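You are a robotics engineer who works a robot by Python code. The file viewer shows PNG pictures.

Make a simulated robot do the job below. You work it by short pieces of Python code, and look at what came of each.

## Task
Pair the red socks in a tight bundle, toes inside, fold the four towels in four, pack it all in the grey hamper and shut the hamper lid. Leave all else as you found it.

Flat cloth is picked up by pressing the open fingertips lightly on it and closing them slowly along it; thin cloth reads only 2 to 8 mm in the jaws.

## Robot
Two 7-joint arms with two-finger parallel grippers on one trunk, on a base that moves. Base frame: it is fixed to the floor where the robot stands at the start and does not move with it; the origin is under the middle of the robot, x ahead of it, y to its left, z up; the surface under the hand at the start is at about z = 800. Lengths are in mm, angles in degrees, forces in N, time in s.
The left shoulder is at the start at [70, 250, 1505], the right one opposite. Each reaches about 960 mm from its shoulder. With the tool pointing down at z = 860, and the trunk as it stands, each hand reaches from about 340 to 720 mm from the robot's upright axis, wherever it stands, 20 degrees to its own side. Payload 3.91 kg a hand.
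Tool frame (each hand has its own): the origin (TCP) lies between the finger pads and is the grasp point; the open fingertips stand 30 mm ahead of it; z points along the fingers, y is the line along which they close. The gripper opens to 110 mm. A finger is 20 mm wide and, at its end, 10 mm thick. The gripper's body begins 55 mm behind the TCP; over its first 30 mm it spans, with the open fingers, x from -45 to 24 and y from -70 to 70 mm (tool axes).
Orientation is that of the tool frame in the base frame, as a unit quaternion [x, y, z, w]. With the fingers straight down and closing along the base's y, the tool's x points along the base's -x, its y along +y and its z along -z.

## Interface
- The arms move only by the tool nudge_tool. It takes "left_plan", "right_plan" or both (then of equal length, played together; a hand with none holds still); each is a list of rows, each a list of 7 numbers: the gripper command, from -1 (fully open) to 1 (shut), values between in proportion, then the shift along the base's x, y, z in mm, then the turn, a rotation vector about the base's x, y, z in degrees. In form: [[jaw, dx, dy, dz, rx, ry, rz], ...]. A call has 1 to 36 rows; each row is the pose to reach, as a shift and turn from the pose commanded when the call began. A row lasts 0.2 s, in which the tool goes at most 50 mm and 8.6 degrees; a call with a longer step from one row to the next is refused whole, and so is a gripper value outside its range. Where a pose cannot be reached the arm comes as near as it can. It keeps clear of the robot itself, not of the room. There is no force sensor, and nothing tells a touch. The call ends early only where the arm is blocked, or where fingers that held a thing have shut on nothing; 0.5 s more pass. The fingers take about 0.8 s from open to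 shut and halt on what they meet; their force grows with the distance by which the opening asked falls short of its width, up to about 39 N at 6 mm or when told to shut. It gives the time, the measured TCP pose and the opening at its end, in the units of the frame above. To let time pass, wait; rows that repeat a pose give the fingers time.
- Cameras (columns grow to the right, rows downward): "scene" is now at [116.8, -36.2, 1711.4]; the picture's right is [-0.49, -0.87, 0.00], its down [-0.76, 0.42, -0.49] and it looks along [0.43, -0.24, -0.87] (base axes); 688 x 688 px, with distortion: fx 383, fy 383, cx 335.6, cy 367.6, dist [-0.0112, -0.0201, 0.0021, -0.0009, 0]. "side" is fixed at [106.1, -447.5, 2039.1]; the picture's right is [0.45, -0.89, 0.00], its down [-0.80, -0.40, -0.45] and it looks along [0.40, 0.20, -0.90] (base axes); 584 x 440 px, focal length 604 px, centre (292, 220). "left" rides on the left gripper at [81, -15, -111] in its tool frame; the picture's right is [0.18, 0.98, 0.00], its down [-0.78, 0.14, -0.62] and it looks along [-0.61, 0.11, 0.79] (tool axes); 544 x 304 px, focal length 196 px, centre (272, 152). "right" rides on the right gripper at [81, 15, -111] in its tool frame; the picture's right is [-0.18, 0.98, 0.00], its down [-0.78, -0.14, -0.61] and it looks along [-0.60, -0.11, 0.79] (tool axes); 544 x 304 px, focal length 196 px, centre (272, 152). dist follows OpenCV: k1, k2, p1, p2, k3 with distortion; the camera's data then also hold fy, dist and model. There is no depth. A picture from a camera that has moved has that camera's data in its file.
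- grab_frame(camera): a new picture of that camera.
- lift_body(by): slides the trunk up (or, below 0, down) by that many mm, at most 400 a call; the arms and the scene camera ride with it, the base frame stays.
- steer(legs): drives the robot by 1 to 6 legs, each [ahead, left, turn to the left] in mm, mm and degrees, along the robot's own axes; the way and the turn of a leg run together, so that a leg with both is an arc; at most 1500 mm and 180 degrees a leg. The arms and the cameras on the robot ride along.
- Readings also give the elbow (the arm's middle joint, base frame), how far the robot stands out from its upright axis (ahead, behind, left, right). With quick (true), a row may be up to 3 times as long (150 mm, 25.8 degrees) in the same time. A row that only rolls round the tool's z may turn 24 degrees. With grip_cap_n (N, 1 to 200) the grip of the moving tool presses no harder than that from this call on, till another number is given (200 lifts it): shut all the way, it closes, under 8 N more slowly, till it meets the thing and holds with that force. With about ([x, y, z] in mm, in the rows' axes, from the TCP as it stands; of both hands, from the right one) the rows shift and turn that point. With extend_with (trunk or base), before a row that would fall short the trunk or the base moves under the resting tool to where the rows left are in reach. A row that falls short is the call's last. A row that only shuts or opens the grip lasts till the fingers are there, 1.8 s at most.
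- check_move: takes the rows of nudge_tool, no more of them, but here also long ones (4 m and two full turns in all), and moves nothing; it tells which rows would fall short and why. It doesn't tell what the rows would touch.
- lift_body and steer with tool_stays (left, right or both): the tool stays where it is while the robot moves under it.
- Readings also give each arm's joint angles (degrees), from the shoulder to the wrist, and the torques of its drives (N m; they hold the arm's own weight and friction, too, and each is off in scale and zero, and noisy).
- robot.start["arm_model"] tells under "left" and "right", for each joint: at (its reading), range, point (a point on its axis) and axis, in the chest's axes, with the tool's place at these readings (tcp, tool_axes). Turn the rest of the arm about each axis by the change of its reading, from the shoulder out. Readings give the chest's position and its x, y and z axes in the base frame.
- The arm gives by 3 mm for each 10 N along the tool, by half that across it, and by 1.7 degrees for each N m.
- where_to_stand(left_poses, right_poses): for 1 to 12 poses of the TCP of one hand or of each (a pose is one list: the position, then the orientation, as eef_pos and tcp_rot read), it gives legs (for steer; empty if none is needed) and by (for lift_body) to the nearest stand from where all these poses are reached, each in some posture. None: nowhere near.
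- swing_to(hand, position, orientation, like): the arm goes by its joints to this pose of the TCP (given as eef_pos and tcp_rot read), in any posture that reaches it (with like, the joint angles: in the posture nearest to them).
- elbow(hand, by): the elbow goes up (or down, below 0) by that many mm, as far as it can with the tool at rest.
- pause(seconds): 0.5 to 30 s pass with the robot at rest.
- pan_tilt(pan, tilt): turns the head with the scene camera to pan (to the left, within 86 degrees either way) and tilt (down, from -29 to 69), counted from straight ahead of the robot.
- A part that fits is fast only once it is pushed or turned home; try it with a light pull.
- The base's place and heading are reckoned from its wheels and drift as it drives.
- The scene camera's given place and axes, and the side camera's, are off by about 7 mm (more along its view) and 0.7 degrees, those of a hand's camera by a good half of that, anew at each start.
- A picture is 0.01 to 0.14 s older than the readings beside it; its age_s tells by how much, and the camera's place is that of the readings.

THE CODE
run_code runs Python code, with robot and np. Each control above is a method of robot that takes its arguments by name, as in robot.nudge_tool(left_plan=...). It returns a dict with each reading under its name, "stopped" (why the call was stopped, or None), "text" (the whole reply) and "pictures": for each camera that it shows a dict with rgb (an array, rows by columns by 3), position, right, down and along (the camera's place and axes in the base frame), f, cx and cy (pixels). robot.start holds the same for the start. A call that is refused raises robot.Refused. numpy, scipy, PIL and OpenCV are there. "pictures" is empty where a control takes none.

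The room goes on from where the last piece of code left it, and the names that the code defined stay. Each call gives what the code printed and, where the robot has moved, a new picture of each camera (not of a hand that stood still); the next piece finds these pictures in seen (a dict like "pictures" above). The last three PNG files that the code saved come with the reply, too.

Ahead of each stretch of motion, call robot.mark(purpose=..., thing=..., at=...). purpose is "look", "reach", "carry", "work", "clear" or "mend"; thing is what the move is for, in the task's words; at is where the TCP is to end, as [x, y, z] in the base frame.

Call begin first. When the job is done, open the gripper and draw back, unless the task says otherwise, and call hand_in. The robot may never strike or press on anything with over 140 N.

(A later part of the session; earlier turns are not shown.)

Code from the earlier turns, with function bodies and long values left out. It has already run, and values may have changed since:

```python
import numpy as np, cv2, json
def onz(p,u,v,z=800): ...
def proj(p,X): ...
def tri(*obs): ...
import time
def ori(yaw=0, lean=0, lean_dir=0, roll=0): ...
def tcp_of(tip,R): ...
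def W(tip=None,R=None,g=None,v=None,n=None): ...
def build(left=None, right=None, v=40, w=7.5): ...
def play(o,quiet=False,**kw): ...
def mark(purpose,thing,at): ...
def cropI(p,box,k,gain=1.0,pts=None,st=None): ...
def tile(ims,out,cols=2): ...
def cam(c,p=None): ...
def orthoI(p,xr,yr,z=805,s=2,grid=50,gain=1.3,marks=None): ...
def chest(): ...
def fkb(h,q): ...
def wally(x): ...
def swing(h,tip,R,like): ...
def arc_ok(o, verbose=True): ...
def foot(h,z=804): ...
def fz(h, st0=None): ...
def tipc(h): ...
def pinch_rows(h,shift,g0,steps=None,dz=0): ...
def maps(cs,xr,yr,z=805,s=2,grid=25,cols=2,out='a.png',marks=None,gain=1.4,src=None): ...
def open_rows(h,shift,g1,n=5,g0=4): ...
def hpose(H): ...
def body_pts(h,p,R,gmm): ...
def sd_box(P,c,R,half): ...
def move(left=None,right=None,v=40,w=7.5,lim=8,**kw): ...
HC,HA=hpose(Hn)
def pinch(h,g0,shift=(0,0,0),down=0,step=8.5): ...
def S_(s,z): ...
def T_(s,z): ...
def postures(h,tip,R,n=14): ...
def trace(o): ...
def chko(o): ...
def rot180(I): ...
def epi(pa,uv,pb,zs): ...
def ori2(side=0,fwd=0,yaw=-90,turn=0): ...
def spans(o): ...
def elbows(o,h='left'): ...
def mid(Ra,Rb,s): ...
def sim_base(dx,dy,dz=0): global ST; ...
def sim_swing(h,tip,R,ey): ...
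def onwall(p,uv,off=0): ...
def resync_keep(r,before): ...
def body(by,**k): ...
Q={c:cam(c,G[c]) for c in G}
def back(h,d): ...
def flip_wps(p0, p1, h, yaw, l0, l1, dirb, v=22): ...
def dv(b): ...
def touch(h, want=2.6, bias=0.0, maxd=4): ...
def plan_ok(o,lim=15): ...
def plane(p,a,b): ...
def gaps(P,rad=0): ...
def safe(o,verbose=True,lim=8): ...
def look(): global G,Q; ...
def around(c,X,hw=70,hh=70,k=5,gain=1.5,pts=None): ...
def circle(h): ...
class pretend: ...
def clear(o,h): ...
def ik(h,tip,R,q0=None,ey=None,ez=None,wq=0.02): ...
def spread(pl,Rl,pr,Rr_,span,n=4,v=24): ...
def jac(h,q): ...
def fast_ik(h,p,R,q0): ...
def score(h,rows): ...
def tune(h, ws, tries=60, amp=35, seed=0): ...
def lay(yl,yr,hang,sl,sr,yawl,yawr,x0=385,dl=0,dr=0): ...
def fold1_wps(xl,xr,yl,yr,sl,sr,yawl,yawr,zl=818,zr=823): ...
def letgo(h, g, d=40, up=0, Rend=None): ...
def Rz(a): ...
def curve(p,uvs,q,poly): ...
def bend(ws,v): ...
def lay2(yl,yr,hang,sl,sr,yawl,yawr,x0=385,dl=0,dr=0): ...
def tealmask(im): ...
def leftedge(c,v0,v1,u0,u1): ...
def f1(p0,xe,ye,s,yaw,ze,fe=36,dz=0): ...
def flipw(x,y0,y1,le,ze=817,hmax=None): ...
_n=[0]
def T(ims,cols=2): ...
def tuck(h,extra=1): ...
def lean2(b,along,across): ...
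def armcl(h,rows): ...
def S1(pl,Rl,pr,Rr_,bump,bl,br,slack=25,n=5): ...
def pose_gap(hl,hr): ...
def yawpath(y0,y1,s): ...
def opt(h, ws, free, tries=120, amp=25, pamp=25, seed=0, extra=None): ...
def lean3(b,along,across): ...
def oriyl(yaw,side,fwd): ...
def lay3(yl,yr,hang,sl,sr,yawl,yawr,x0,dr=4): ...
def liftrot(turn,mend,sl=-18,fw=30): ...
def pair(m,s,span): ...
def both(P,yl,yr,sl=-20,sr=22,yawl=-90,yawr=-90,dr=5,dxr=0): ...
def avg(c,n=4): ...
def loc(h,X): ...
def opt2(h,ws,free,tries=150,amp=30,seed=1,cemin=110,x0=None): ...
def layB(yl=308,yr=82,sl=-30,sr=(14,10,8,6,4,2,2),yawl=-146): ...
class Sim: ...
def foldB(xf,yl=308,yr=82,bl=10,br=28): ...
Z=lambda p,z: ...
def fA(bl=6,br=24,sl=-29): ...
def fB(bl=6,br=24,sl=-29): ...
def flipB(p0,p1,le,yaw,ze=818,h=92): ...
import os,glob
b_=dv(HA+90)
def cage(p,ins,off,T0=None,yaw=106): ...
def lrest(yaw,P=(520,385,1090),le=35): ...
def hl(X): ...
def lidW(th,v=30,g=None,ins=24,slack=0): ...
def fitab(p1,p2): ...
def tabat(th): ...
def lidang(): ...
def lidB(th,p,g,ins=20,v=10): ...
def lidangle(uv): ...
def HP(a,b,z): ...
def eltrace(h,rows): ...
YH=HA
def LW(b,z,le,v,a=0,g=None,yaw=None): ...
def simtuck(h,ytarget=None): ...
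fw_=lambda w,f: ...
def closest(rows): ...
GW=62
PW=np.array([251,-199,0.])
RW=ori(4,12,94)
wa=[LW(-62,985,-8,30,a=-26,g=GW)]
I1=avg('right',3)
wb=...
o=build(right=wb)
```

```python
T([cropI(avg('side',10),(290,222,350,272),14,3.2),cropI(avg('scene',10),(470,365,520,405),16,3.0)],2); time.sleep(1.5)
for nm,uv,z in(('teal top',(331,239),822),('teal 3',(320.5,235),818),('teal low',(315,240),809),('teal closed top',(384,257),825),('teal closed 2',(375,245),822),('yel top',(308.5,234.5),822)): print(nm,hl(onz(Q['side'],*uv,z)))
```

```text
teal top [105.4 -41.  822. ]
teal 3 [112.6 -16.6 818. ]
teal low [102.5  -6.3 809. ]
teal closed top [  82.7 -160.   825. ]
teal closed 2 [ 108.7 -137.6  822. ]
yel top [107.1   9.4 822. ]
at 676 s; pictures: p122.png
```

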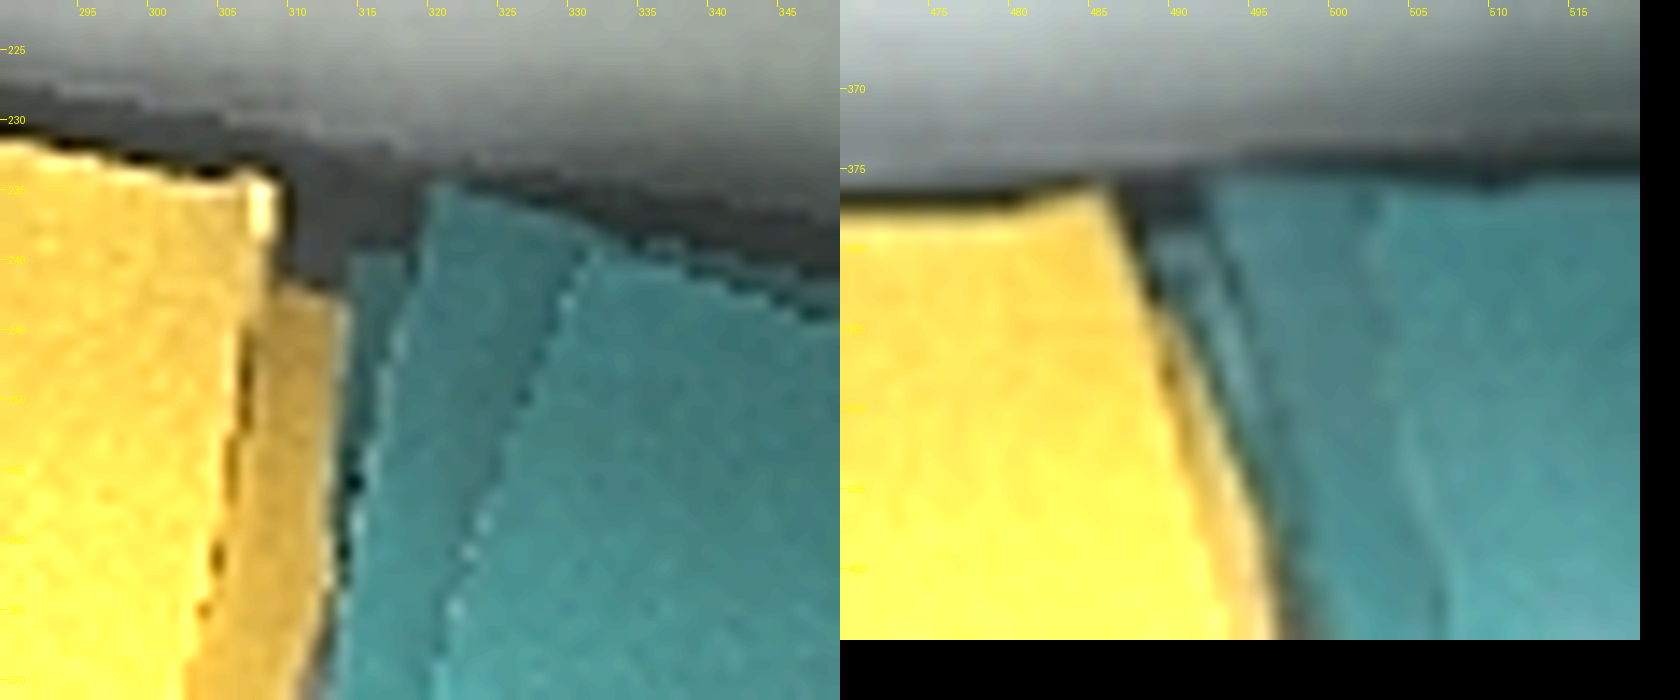

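```python
PW=np.array([255,-200,0.])
o=build(right=[W(Z(PW,825),v=18),W(Z(PW,809),v=8)]); play(o,quiet=True)
d,e_=touch('right',bias=0.5); print(d,e_)
iw=dv(94)
rows=pinch('right',GW,22*iw+[0,0,-3.5],max(d,0),step=7)
p,R,g=rows[-1]; rows+=[(p+2*iw+[0,0,12],R,1.0),(p+6*iw+[0,0,28],R,1.0),(p+12*iw+[0,0,48],R,1.0)]
mark('carry','white towel: into the hamper, on the teal one',tcp_of(HP(20,-104,845),ori(YH,20,HA-90)))
play({'right':rows}); look()
T([cropI(avg('right',3),(120,0,440,220),3,1.1),cropI(avg('side',3),(120,300,260,440),5,1.1)],2); time.sleep(1)
```

```text
1.2444280220142674 1.3555719779857327
rows 13 t 680.9 wall 5
left tip [ 520.   386.  1090.2] err [0.  0.8 0.2] w 41.9 elb [57.9, 420.0, 1115.1] q [14.7, 14.5, -10.0, 106.8, 14.2, -83.3, -63.4]
right tip [ 252.8 -166.2  852.9] err [0.  0.  0.7] w 9.0 elb [-111.4, -154.9, 1110.0] q [-21.9, -8.1, 15.2, 109.9, 10.0, -89.1, -13.7]
at 681 s; pictures: scene, right, side, p123.png
```

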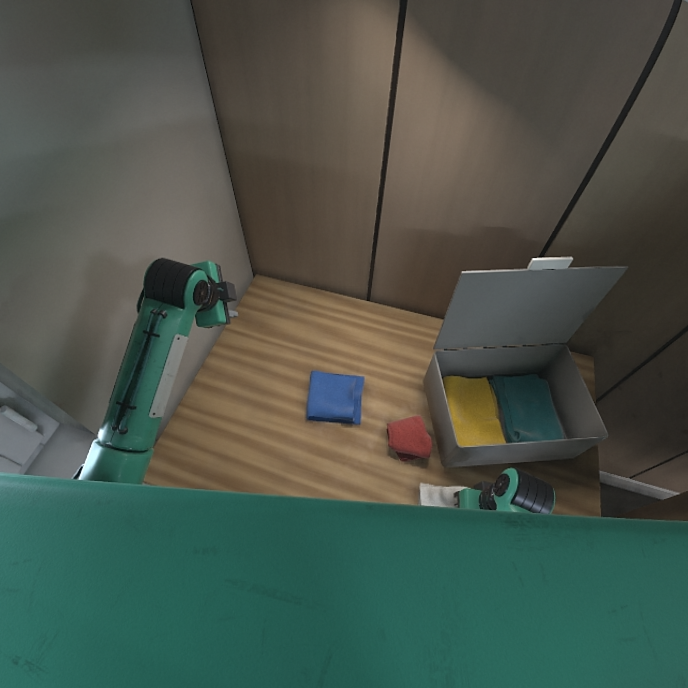

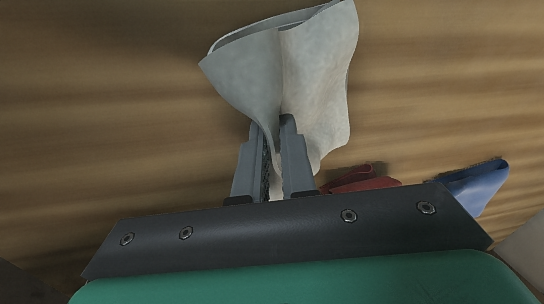

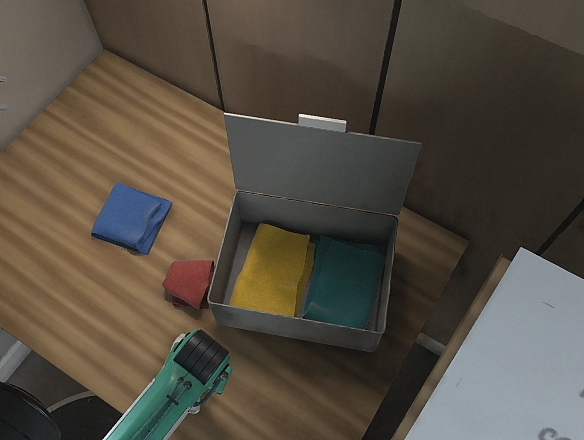

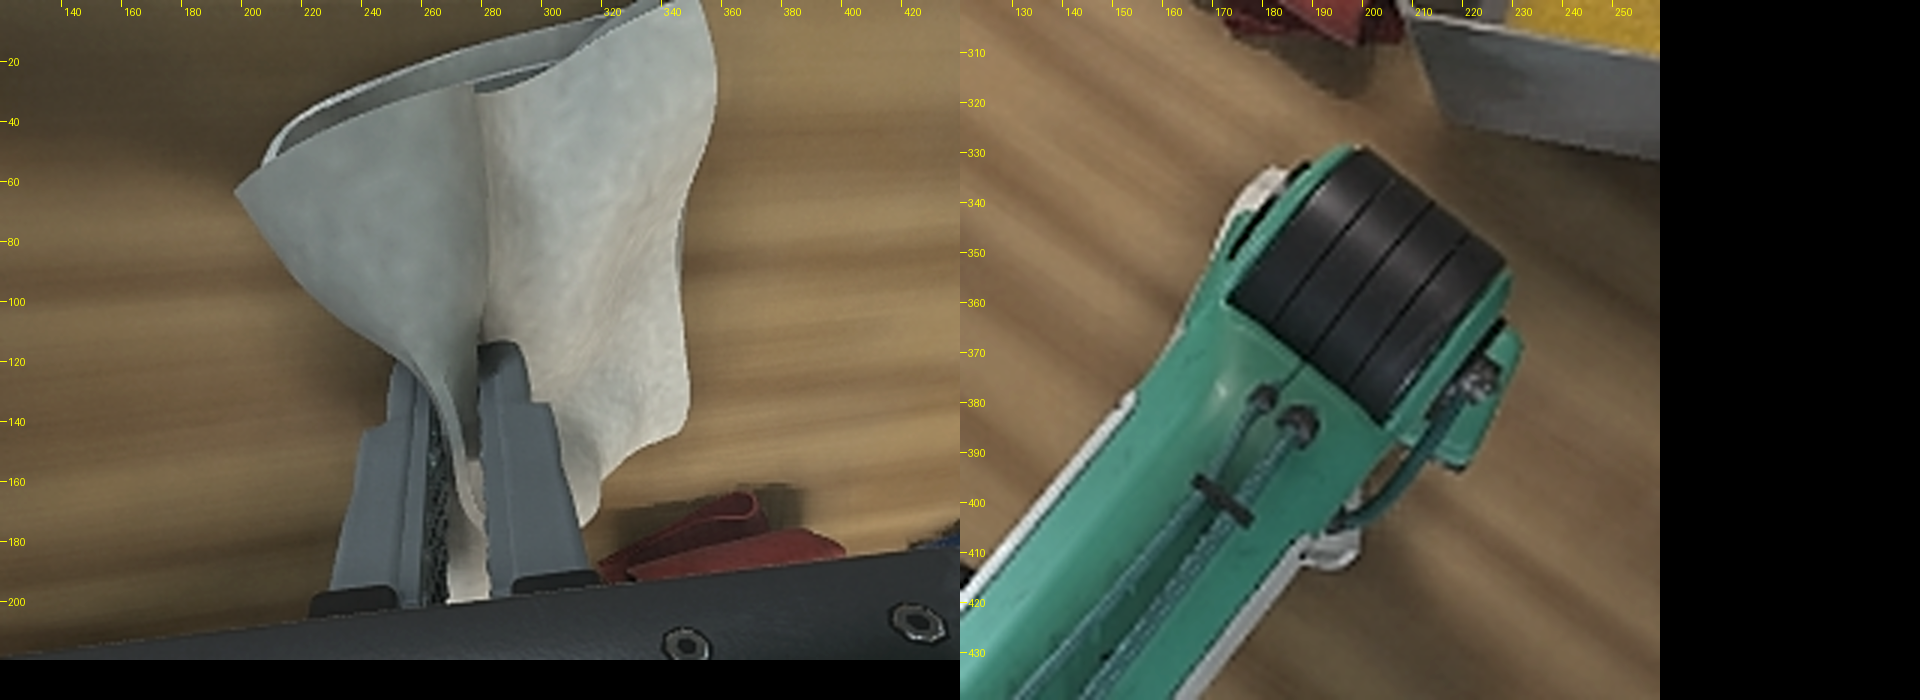

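```python
ws=[W([260,-160,915],ori(5,12,60),v=28),W([305,-168,1015],ori(8,20,20),v=38),W([392,-188,1078],ori(11,24,10),v=38),W(HP(-25,48,1064),ori(15,19,10),v=34),fw_(LW(50,1005,0,28,a=14),8),fw_(LW(52,968,6,20,a=20),2)]
o=build(right=ws); print(eltrace('right',o['right'])[::2])
if plan_ok(o,12): play(o)
look()
T([cropI(avg('side',4),(215,185,355,325),6,1.8),cropI(avg('scene',4),(445,345,555,455),7,1.8),cropI(avg('right',3),(60,0,480,220),2,1.5)],2); time.sleep(1.5)
```

```text
[[-120, -149, 1114], [-134, -145, 1120], [-121, -149, 1114], [-55, -163, 1094], [19, -183, 1086], [89, -205, 1092], [134, -206, 1102], [161, -203, 1111]]
right 16 rows; elbow end [ 172.6 -202.9 1115. ] y range -208.0 -145.0 ik err 0.0 q4 85.0 135.0 q6 -104.0 q7 -19.0 -13.0 {}
check: every row is in reach
rows 16 t 684.7 wall 6
left tip [ 519.9  385.7 1090.2] err [-0.1  0.5  0.2] w 41.9 elb [57.1, 421.0, 1114.9] q [14.5, 14.6, -9.9, 107.2, 14.2, -83.4, -63.4]
right tip [ 536.5 -205.4  968.2] err [0.3 0.3 0.2] w 9.0 elb [170.0, -207.0, 1112.0] q [17.8, 5.1, 10.7, 86.7, 7.5, -104.8, -17.9]
at 685 s; pictures: scene, right, side, p124.png
```

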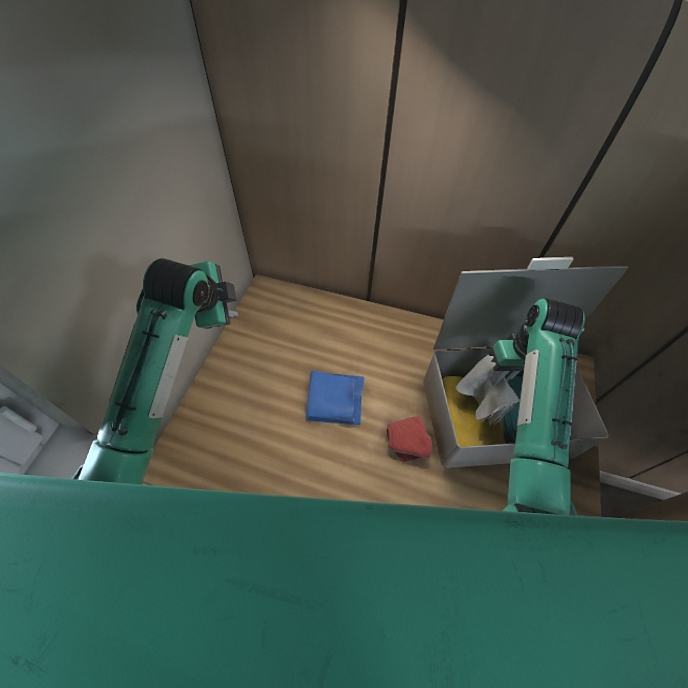

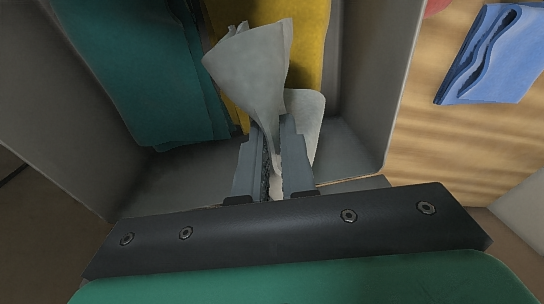

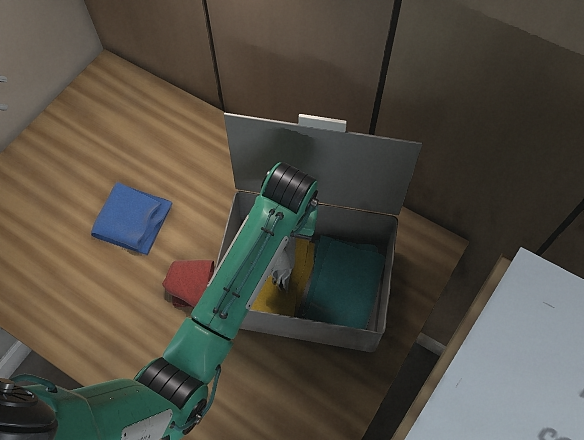

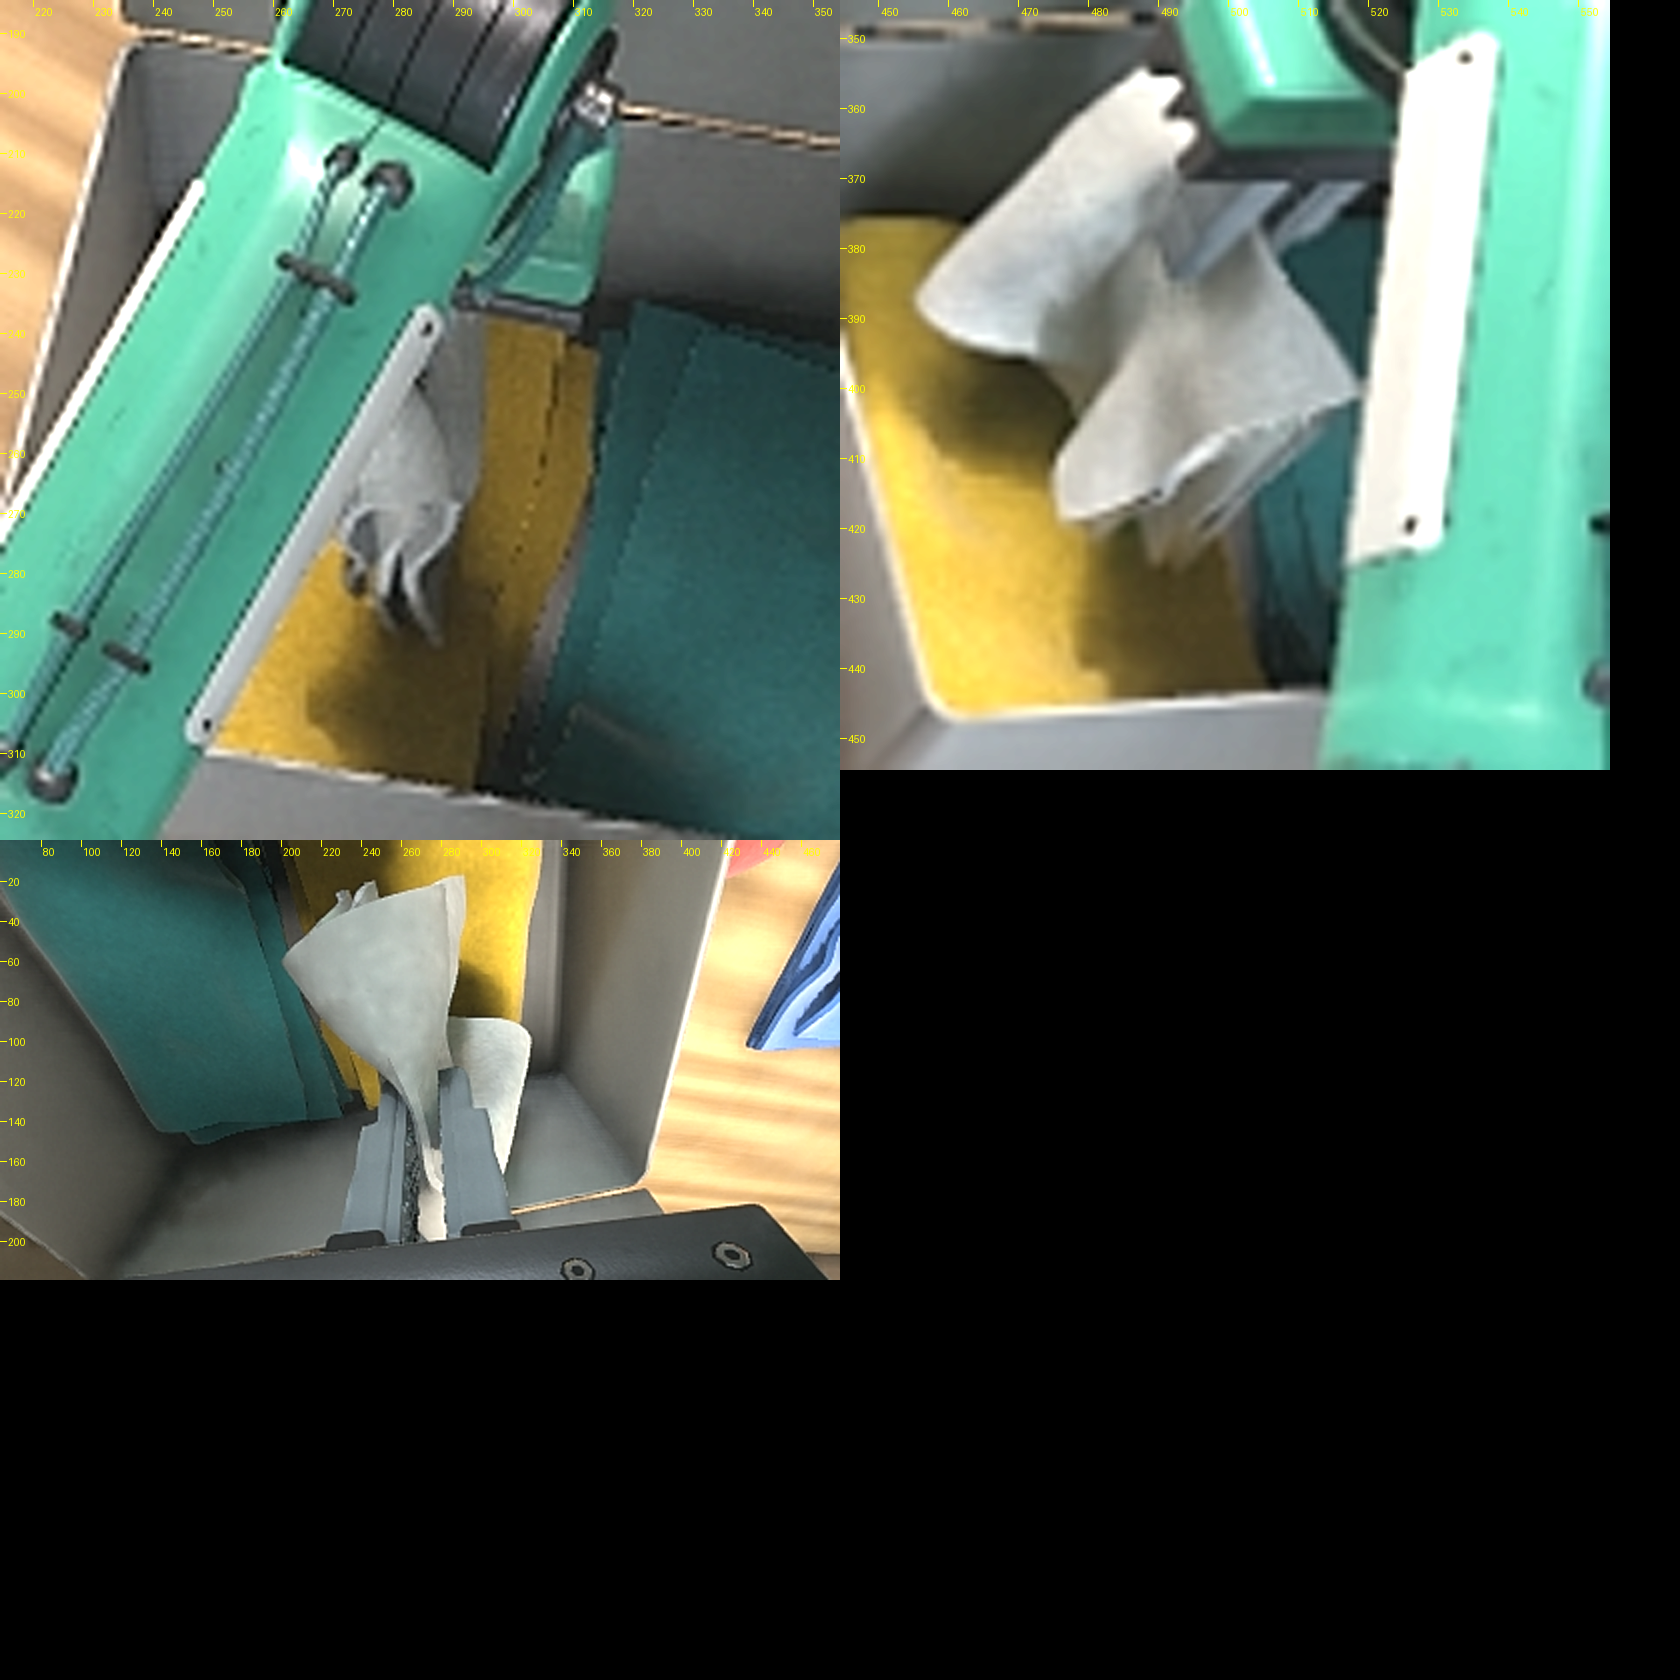

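```python
o=build(right=[LW(56,946,10,16,a=20),LW(30,924,14,18,a=20),LW(-6,908,14,22,a=20),LW(-44,892,8,22,a=20),LW(-72,872,-4,20,a=20)]); print(eltrace('right',o['right'])[::3]); print(closest(o['right'])[-3:])
if plan_ok(o,8): play(o)
look()
T([cropI(avg('side',4),(235,195,395,345),5,2.0),cropI(avg('scene',4),(455,355,575,455),7,2.0),cropI(avg('right',3),(60,0,480,220),2,1.8)],2); time.sleep(1.5)
```

```text
[[177, -204, 1116], [195, -225, 1125], [208, -252, 1136]]
[(10, 30, -71, -27), (10, 30, -82, -38), (-4, 65, -90, 14)]
right 9 rows; elbow end [ 201.7 -257.4 1133.8] y range -257.0 -204.0 ik err 0.0 q4 62.0 82.0 q6 -104.0 q7 -27.0 -19.0 {'hand-hamper': (24, 8)}
check: every row is in reach
rows 9 t 688.5 wall 8
left tip [ 520.   385.1 1090.2] err [ 0.  -0.1  0.2] w 41.9 elb [57.1, 420.3, 1116.2] q [14.4, 14.6, -10.0, 107.1, 14.2, -83.2, -63.4]
right tip [ 570.1 -324.3  872.3] err [-0.2  0.1  0.3] w 8.7 elb [198.0, -257.1, 1132.1] q [21.5, 13.0, 11.4, 63.4, 4.2, -85.6, -23.9]
at 688 s; pictures: scene, right, side, p125.png
```

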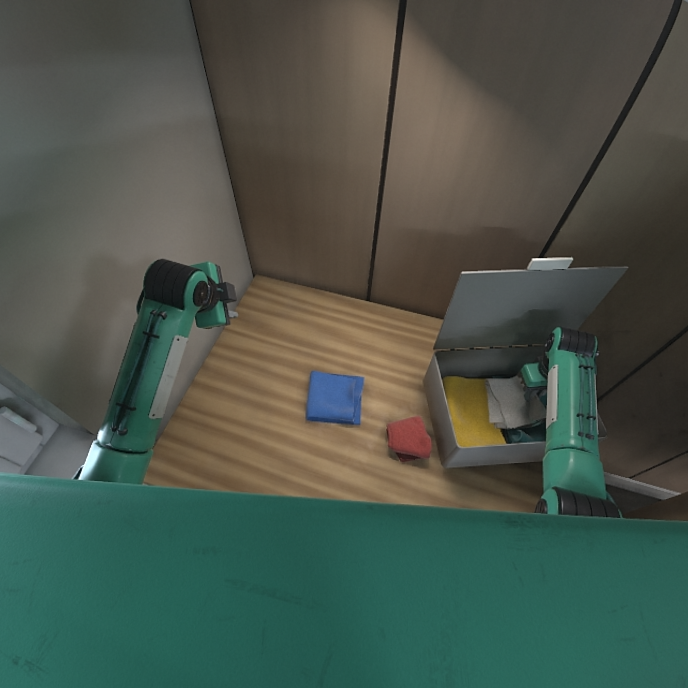

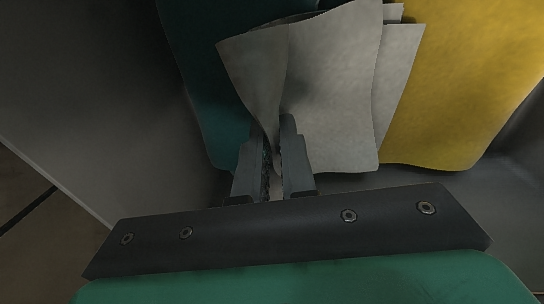

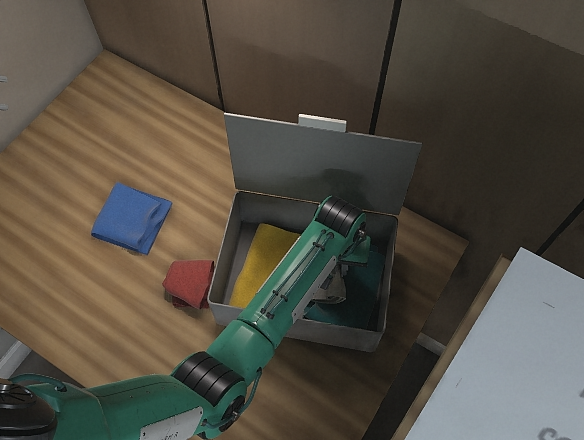

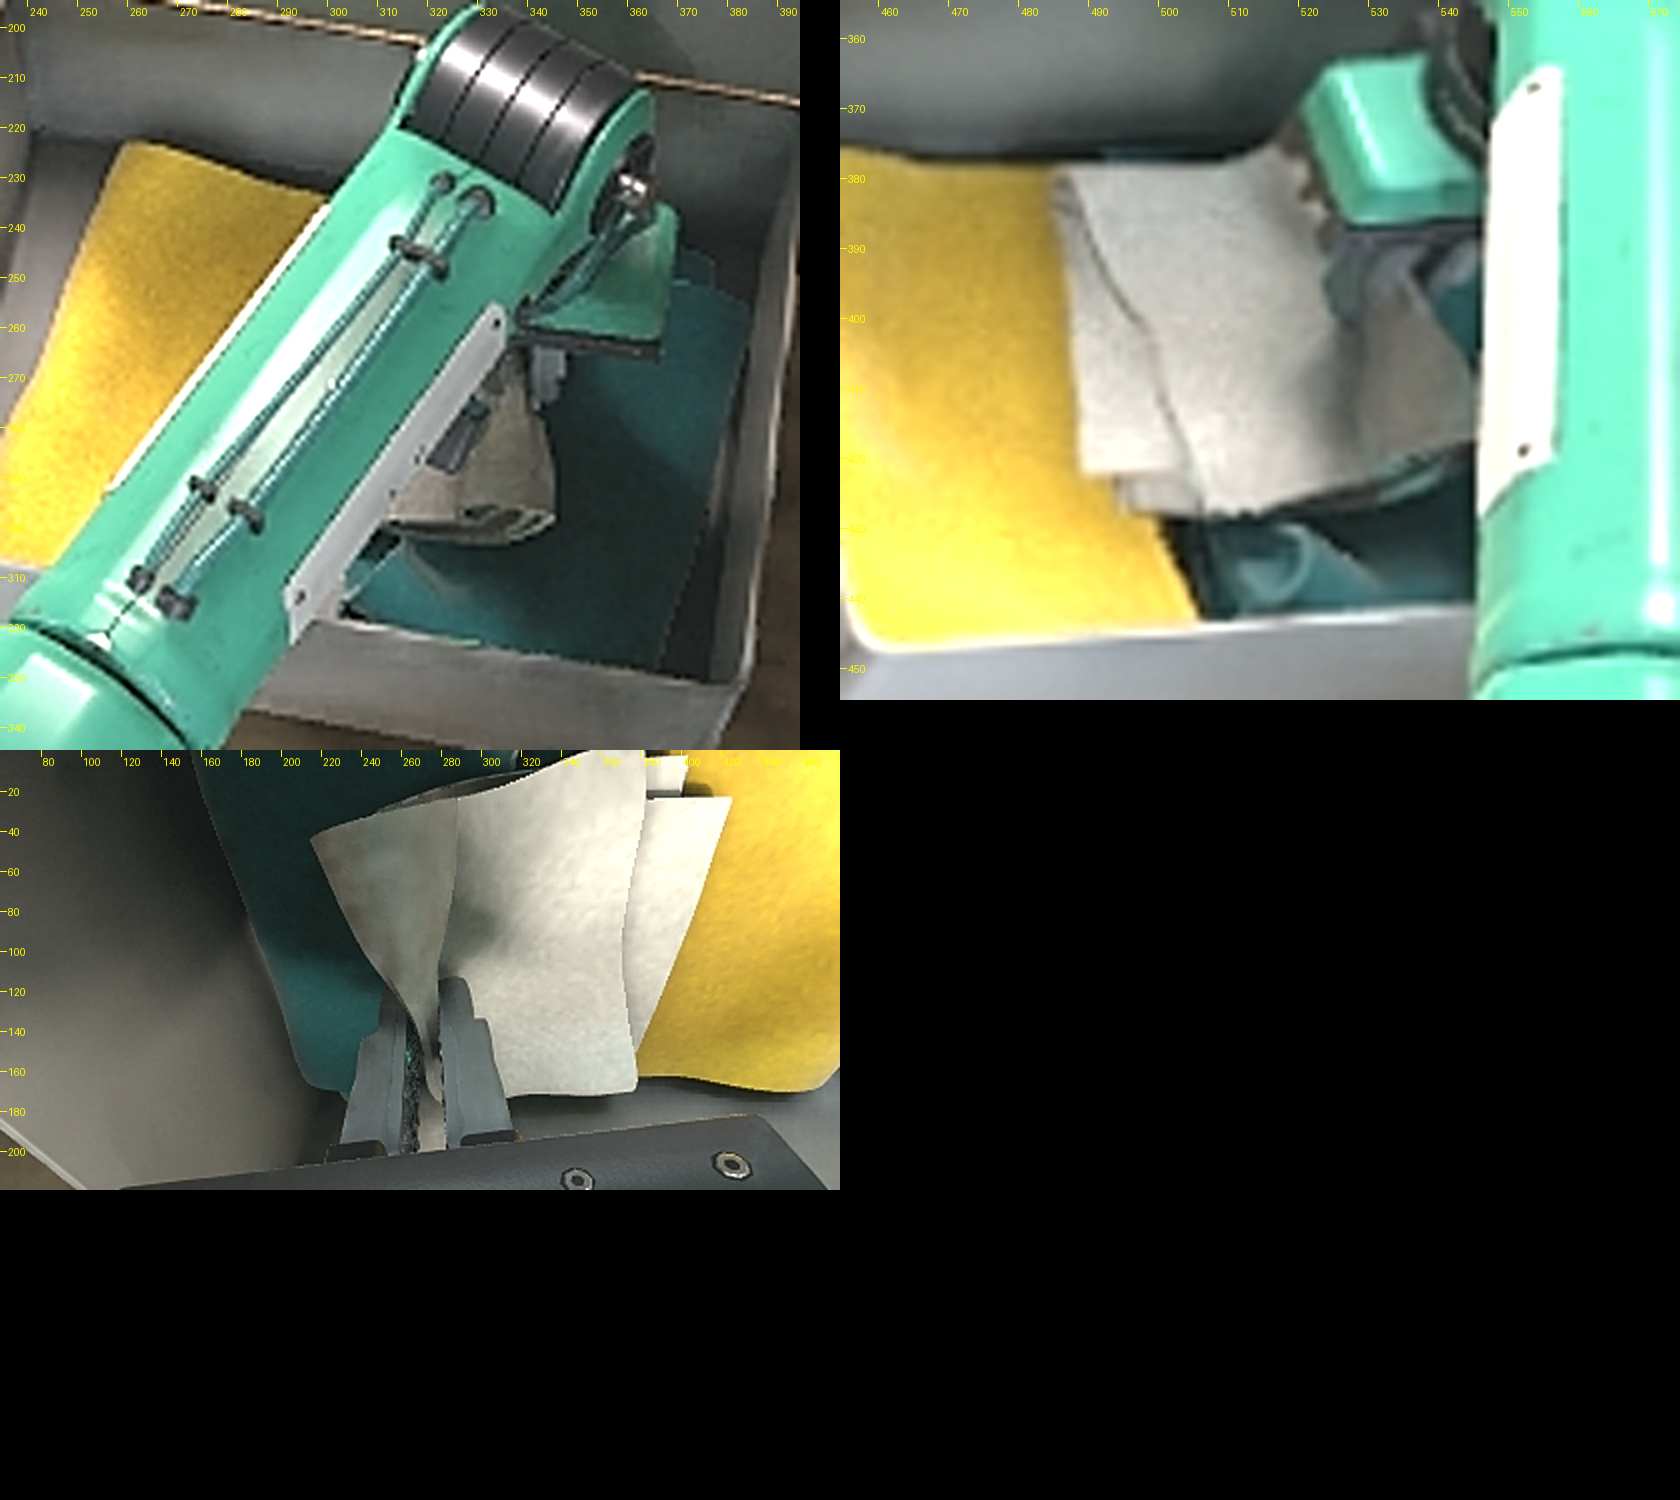

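```python
for uv,z in(((425,23),824),((403,3),822),((383,0),835),((377,169),828)): print(hl(onz(Q['right'],*uv,z)))
o=build(right=[LW(-92,853,-14,16,a=20),LW(-107,839,-22,10,a=20),dict(LW(-110,846,-22,10,a=20,g=48),n=3),LW(-101,884,-19,18,a=20),LW(-84,948,-12,28,a=14)]); print(closest(o['right']))
mark('clear','white towel: let go in the hamper',o['right'][-1][0])
if plan_ok(o,5): play(o)
look()
T([cropI(avg('side',4),(235,195,395,345),5,2.0),cropI(avg('scene',4),(455,355,575,455),7,2.0),cropI(avg('right',3),(160,0,420,180),4,1.8)],2); time.sleep(1.5)
```

```text
[-23.9  43.6 824. ]
[-38.5  26.9 822. ]
[-43.6   8.6 835. ]
[116.2  29.4 828. ]
[(-4, 65, -109, 9), (-4, 65, -149, 13), (-85, 65, -151, 10), (-85, 65, -149, 22), (-85, 65, -151, 20), (-85, 65, -152, 19), (-85, 65, -152, 18), (-4, 65, -140, 8), (-4, 65, -136, 0), (-4, 64, -131, 4), (7, 27, -125, -44), (4, 24, -108, -51)]
right 12 rows; elbow end [ 187.6 -263.4 1128.8] y range -263.0 -256.0 ik err 0.0 q4 56.0 76.0 q6 -94.0 q7 -21.0 -14.0 {'hand-hamper': (11, 5)}
check: every row is in reach
rows 12 t 691.4 wall 9
left tip [ 520.2  385.2 1090. ] err [0.2 0.  0. ] w 41.9 elb [57.1, 420.3, 1116.2] q [14.5, 14.6, -10.0, 107.0, 14.2, -83.2, -63.4]
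right tip [ 567.6 -337.5  947.9] err [-0.2  0.1 -0. ] w 48.0 elb [184.1, -266.1, 1127.0] q [19.2, 14.0, 9.3, 77.7, -1.0, -94.5, -21.6]
at 691 s; pictures: scene, right, side
```

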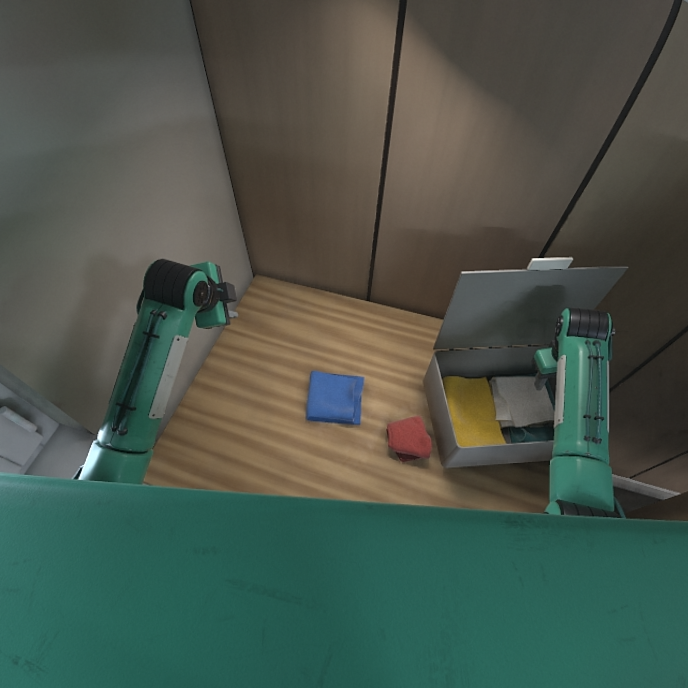

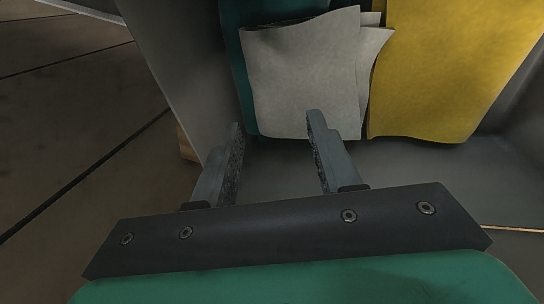

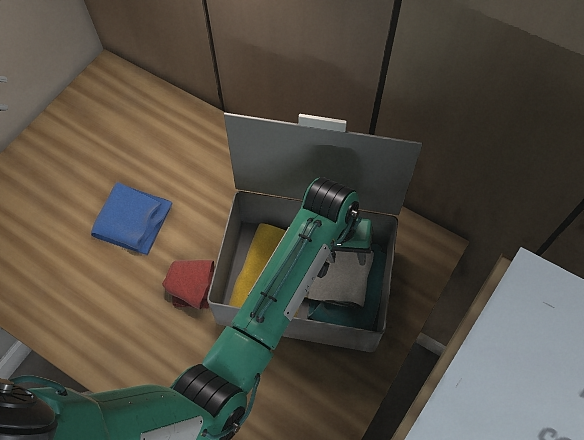

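```python
IR=avg('right',8)
T([cropI(IR,(225,0,415,150),7,2.4),cropI(avg('scene',8),(480,365,565,440),7,2.2)],2); time.sleep(1.5)
```

```text
at 691 s; pictures: none, as the robot has not moved
```

```python
T([cropI(IR,(225,0,415,150),6,2.4),cropI(avg('scene',4),(480,365,565,440),7,2.2)],2); time.sleep(2)
```

```text
at 691 s; pictures: none, as the robot has not moved
```

```python
print(os.path.abspath('p%d.png'%_n[0]), os.path.exists('p%d.png'%_n[0]))
cropI(IR,(225,0,415,150),6,2.4).save('w1.png')
```

```text
/workdir/runs/start0/p128.png True
at 691 s; pictures: w1.png
```

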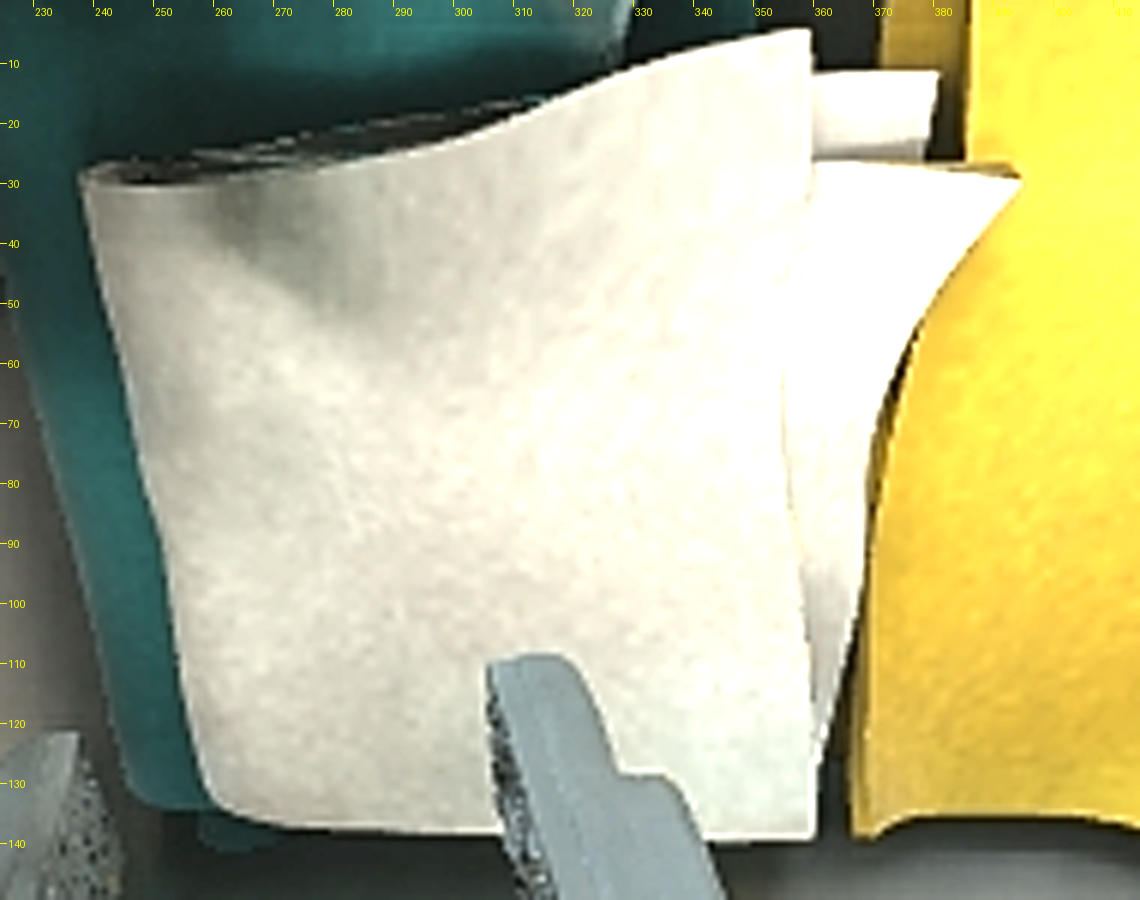

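```python
cropI(avg('scene',8),(480,365,565,440),10,2.2).save('w2.png')
for nm,uv,zs in(('top',(359.5,4),(830,840,850)),('mid',(394.5,29.5),(822,830,840)),('low',(381,11),(815,822,830)),('far',(360,139),(825,835)),('closed near',(238,29),(835,845)),('closed far',(260,133),(835,845))):
    print(nm,[hl(onz(Q['right'],*uv,z)).tolist() for z in zs])
```

```text
top [[-44.3, -15.5, 830.0], [-45.1, -16.7, 840.0], [-45.8, -17.9, 850.0]]
mid [[-17.1, 20.2, 822.0], [-18.6, 18.1, 830.0], [-20.4, 15.5, 840.0]]
low [[-34.1, 6.9, 815.0], [-34.8, 5.5, 822.0], [-35.7, 3.8, 830.0]]
far [[114.6, -0.1, 825.0], [107.4, -1.9, 835.0]]
closed near [[-43.3, -138.3, 835.0], [-44.1, -134.4, 845.0]]
closed far [[92.6, -143.1, 835.0], [86.0, -139.0, 845.0]]
at 691 s; pictures: w2.png
```

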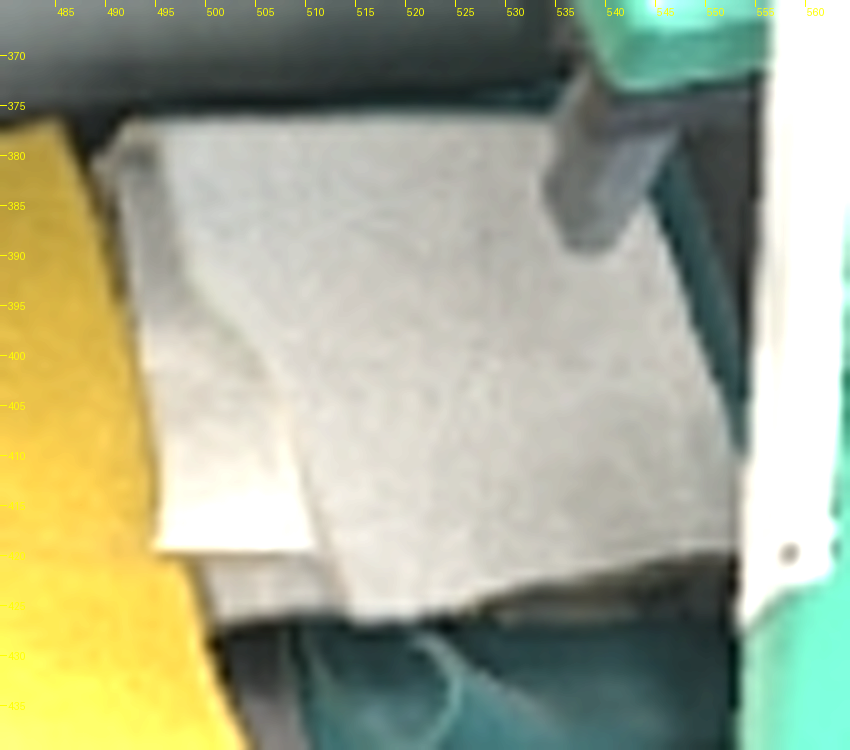

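```python
for nm,s,r_ in(('top',(514.7,426.8),(359.5,4)),('mid',(495,419.5),(394.5,29.5)),('low',(501,427.3),(381,11)),('far',(492.5,376.5),(360,139))):
    X,err=tri((Q['scene'],*s),(Q['right'],*r_)); print(nm,hl(X),err)
cropI(IR,(290,0,410,60),10,1.5).save('w3.png')
```

```text
top [-46.6 -17.9 845.1] [1.3, 1.3]
mid [-19.3  17.5 831.2] [0.6, 0.6]
low [-36.4   4.7 822.5] [1.7, 1.7]
far [ 95.4  -4.1 848. ] [2.2, 2.2]
at 691 s; pictures: w3.png
```

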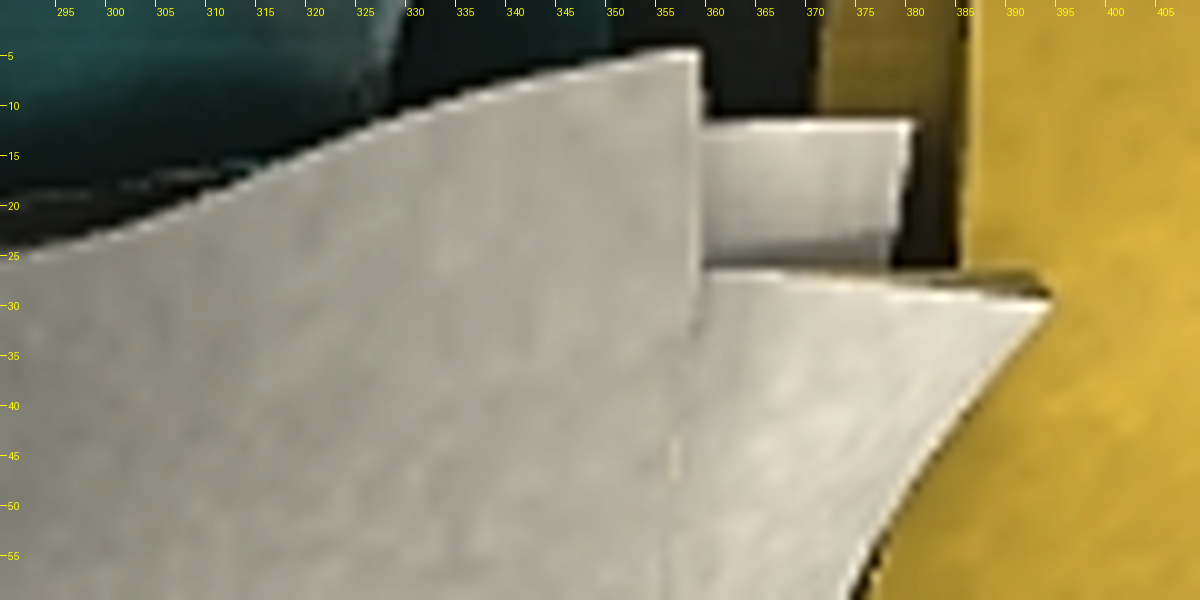

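```python
def match(rpts,poly,c1='right',c2='scene',zr=(810,870)):
    poly=np.array(poly,float); D=np.vstack([np.linspace(poly[i],poly[i+1],40) for i in range(len(poly)-1)]); out=[]
    for uv in rpts:
        best=min(((np.linalg.norm(D-np.array(proj(Q[c2],onz(Q[c1],*uv,z))),axis=1).min(),z) for z in np.arange(*zr,0.5)))
        out.append(hl(onz(Q[c1],*uv,best[1])).tolist()+[round(best[0],1)])
    return out
print('top free edge',match([(359.5,8),(359,27),(356.5,50),(355.3,70),(356.5,90),(358.5,110)],[(514.7,426.8),(511.5,418),(509,410),(506,401),(499,393),(496,385),(495,378)]))
print('mid near edge',match([(362,26.5),(375,27),(390,29)],[(495,419.5),(513,419.5)]))
print('low near edge',match([(362,11.5),(378,11)],[(501,427.3),(515,426)]))
print('top near edge',match([(350,5.5),(335,9.5),(320,15),(300,23),(270,29),(245,30)],[(514.7,426.8),(521,426.5),(530,423.5),(540,421.5),(553,419.5)]))
```

```text
top free edge [[-42.7, -17.3, 847.0, np.float64(0.0)], [-28.2, -16.5, 847.5, np.float64(0.1)], [-8.8, -17.0, 847.0, np.float64(0.1)], [10.1, -16.8, 848.0, np.float64(0.1)], [33.0, -13.4, 845.0, np.float64(0.1)], [59.8, -8.7, 841.5, np.float64(0.0)]]
mid near edge [[-27.6, -13.3, 843.0, np.float64(0.1)], [-24.9, -1.4, 839.5, np.float64(0.0)], [-19.5, 14.2, 829.5, np.float64(0.1)]]
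low near edge [[-37.2, -11.5, 821.0, np.float64(0.0)], [-35.0, 3.3, 819.5, np.float64(0.8)]]
top near edge [[-45.1, -24.5, 837.5, np.float64(0.1)], [-44.0, -37.4, 834.0, np.float64(0.0)], [-42.3, -51.3, 838.5, np.float64(0.0)], [-38.9, -70.6, 839.5, np.float64(0.0)], [-39.6, -99.1, 850.5, np.float64(0.1)], [-42.1, -127.0, 845.0, np.float64(4.2)]]
at 691 s; pictures: none, as the robot has not moved
```

```python
print('teal loop',hl(onz(Q['right'],327,5,835)))
LB=HA-90-28; RM=ori(HA-28,38,LB); zM=RM.apply([0,0,1]); yM=RM.apply([0,1,0]); yM=yM if yM[2]>0 else -yM
LT=HP(-44,-30,833)  # inner edge of the lower fingertip
cen=lambda L,g:L+yM*g/2
wa=[W(HP(-15,-50,915),ori(HA-14,24,HA-104),g=30,v=26),W(cen(LT-40*zM+6*b_,30),RM,v=20)]
wb=[W(cen(LT-14*zM+7*b_,30),v=12),W(cen(LT,30),v=8)]
o=build(right=wa+wb); print(closest(o['right'])); print(plan_ok(o,5)); print(eltrace('right',o['right'])[-1])
P=body_pts('right',*o['right'][-1][:2],30); print(np.array([hl(x) for x in P[20:]])[:,2].min())
```

```text
teal loop [-48.8 -44.8 835. ]
[(-12, 16, -100, -24), (-25, 8, -82, -12), (-36, 54, -67, 69), (-46, 59, -50, 101), (-54, 70, -38, 130), (-84, 72, -36, 132), (-88, 68, -43, 125), (-106, 65, -50, 118), (-107, 63, -56, 111), (-109, 62, -62, 126)]
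right 10 rows; elbow end [ 166. -205. 1112.] y range -250.0 -192.0 ik err 0.0 q4 61.0 78.0 q6 -95.0 q7 -14.0 20.0 {'hand-hamper': (6, 9)}
check: every row is in reach
True
[166, -205, 1112]
860.0
at 691 s; pictures: scene, side
```

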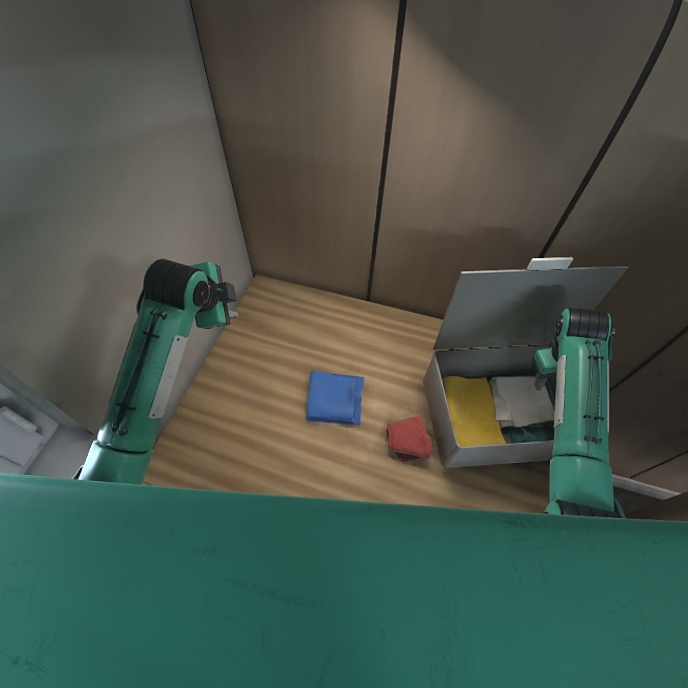

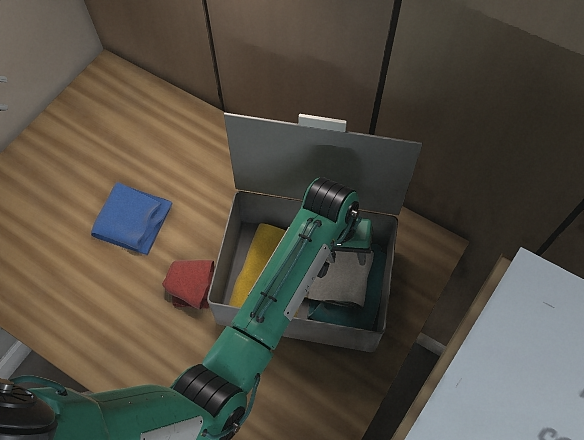

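```python
LB=HA-90-36; RM=ori(HA-36,38,LB); zM=RM.apply([0,0,1]); yM=RM.apply([0,1,0]); yM=yM if yM[2]>0 else -yM
wa=[W(HP(-15,-50,915),ori(HA-18,24,HA-108),g=30,v=26),W(cen(LT-36*zM+7*b_,30),RM,v=20)]
wb=[W(cen(LT-14*zM+7*b_,30),v=12),W(cen(LT,30),v=8)]
o=build(right=wa+wb); print(closest(o['right'])[-1]); ok=plan_ok(o,8)
Q0=dict(Q)
mark('mend','white towel: draw its top corner straight',tcp_of(cen(LT,30),RM))
if ok: play(build(right=wa))
look()
tile([cropI(avg('right',6),(190,20,400,190),6,1.8),cropI(avg('side',6),(280,255,380,335),7,2.0)],'w4.png',2); time.sleep(1)
```

```text
(-94, 75, -61, 129)
right 11 rows; elbow end [ 183.9 -198.2 1118.9] y range -252.0 -185.0 ik err 0.0 q4 57.0 78.0 q6 -97.0 q7 -14.0 26.0 {'hand-hamper': (21, 10), 'hand-lid': (32, 6), 'arm-lid': (34, 6)}
check: every row is in reach
rows 6 t 693.1 wall 1
left tip [ 520.6  386.1 1090. ] err [0.6 0.9 0. ] w 41.9 elb [57.1, 420.3, 1116.2] q [14.4, 14.5, -10.0, 107.1, 14.2, -83.2, -63.4]
right tip [ 498.9 -284.3  871.3] err [0.1 1.1 0.7] w 29.8 elb [178.1, -183.8, 1116.0] q [19.5, 2.5, 2.8, 62.7, -33.1, -98.1, 24.0]
at 693 s; pictures: scene, right, side
```

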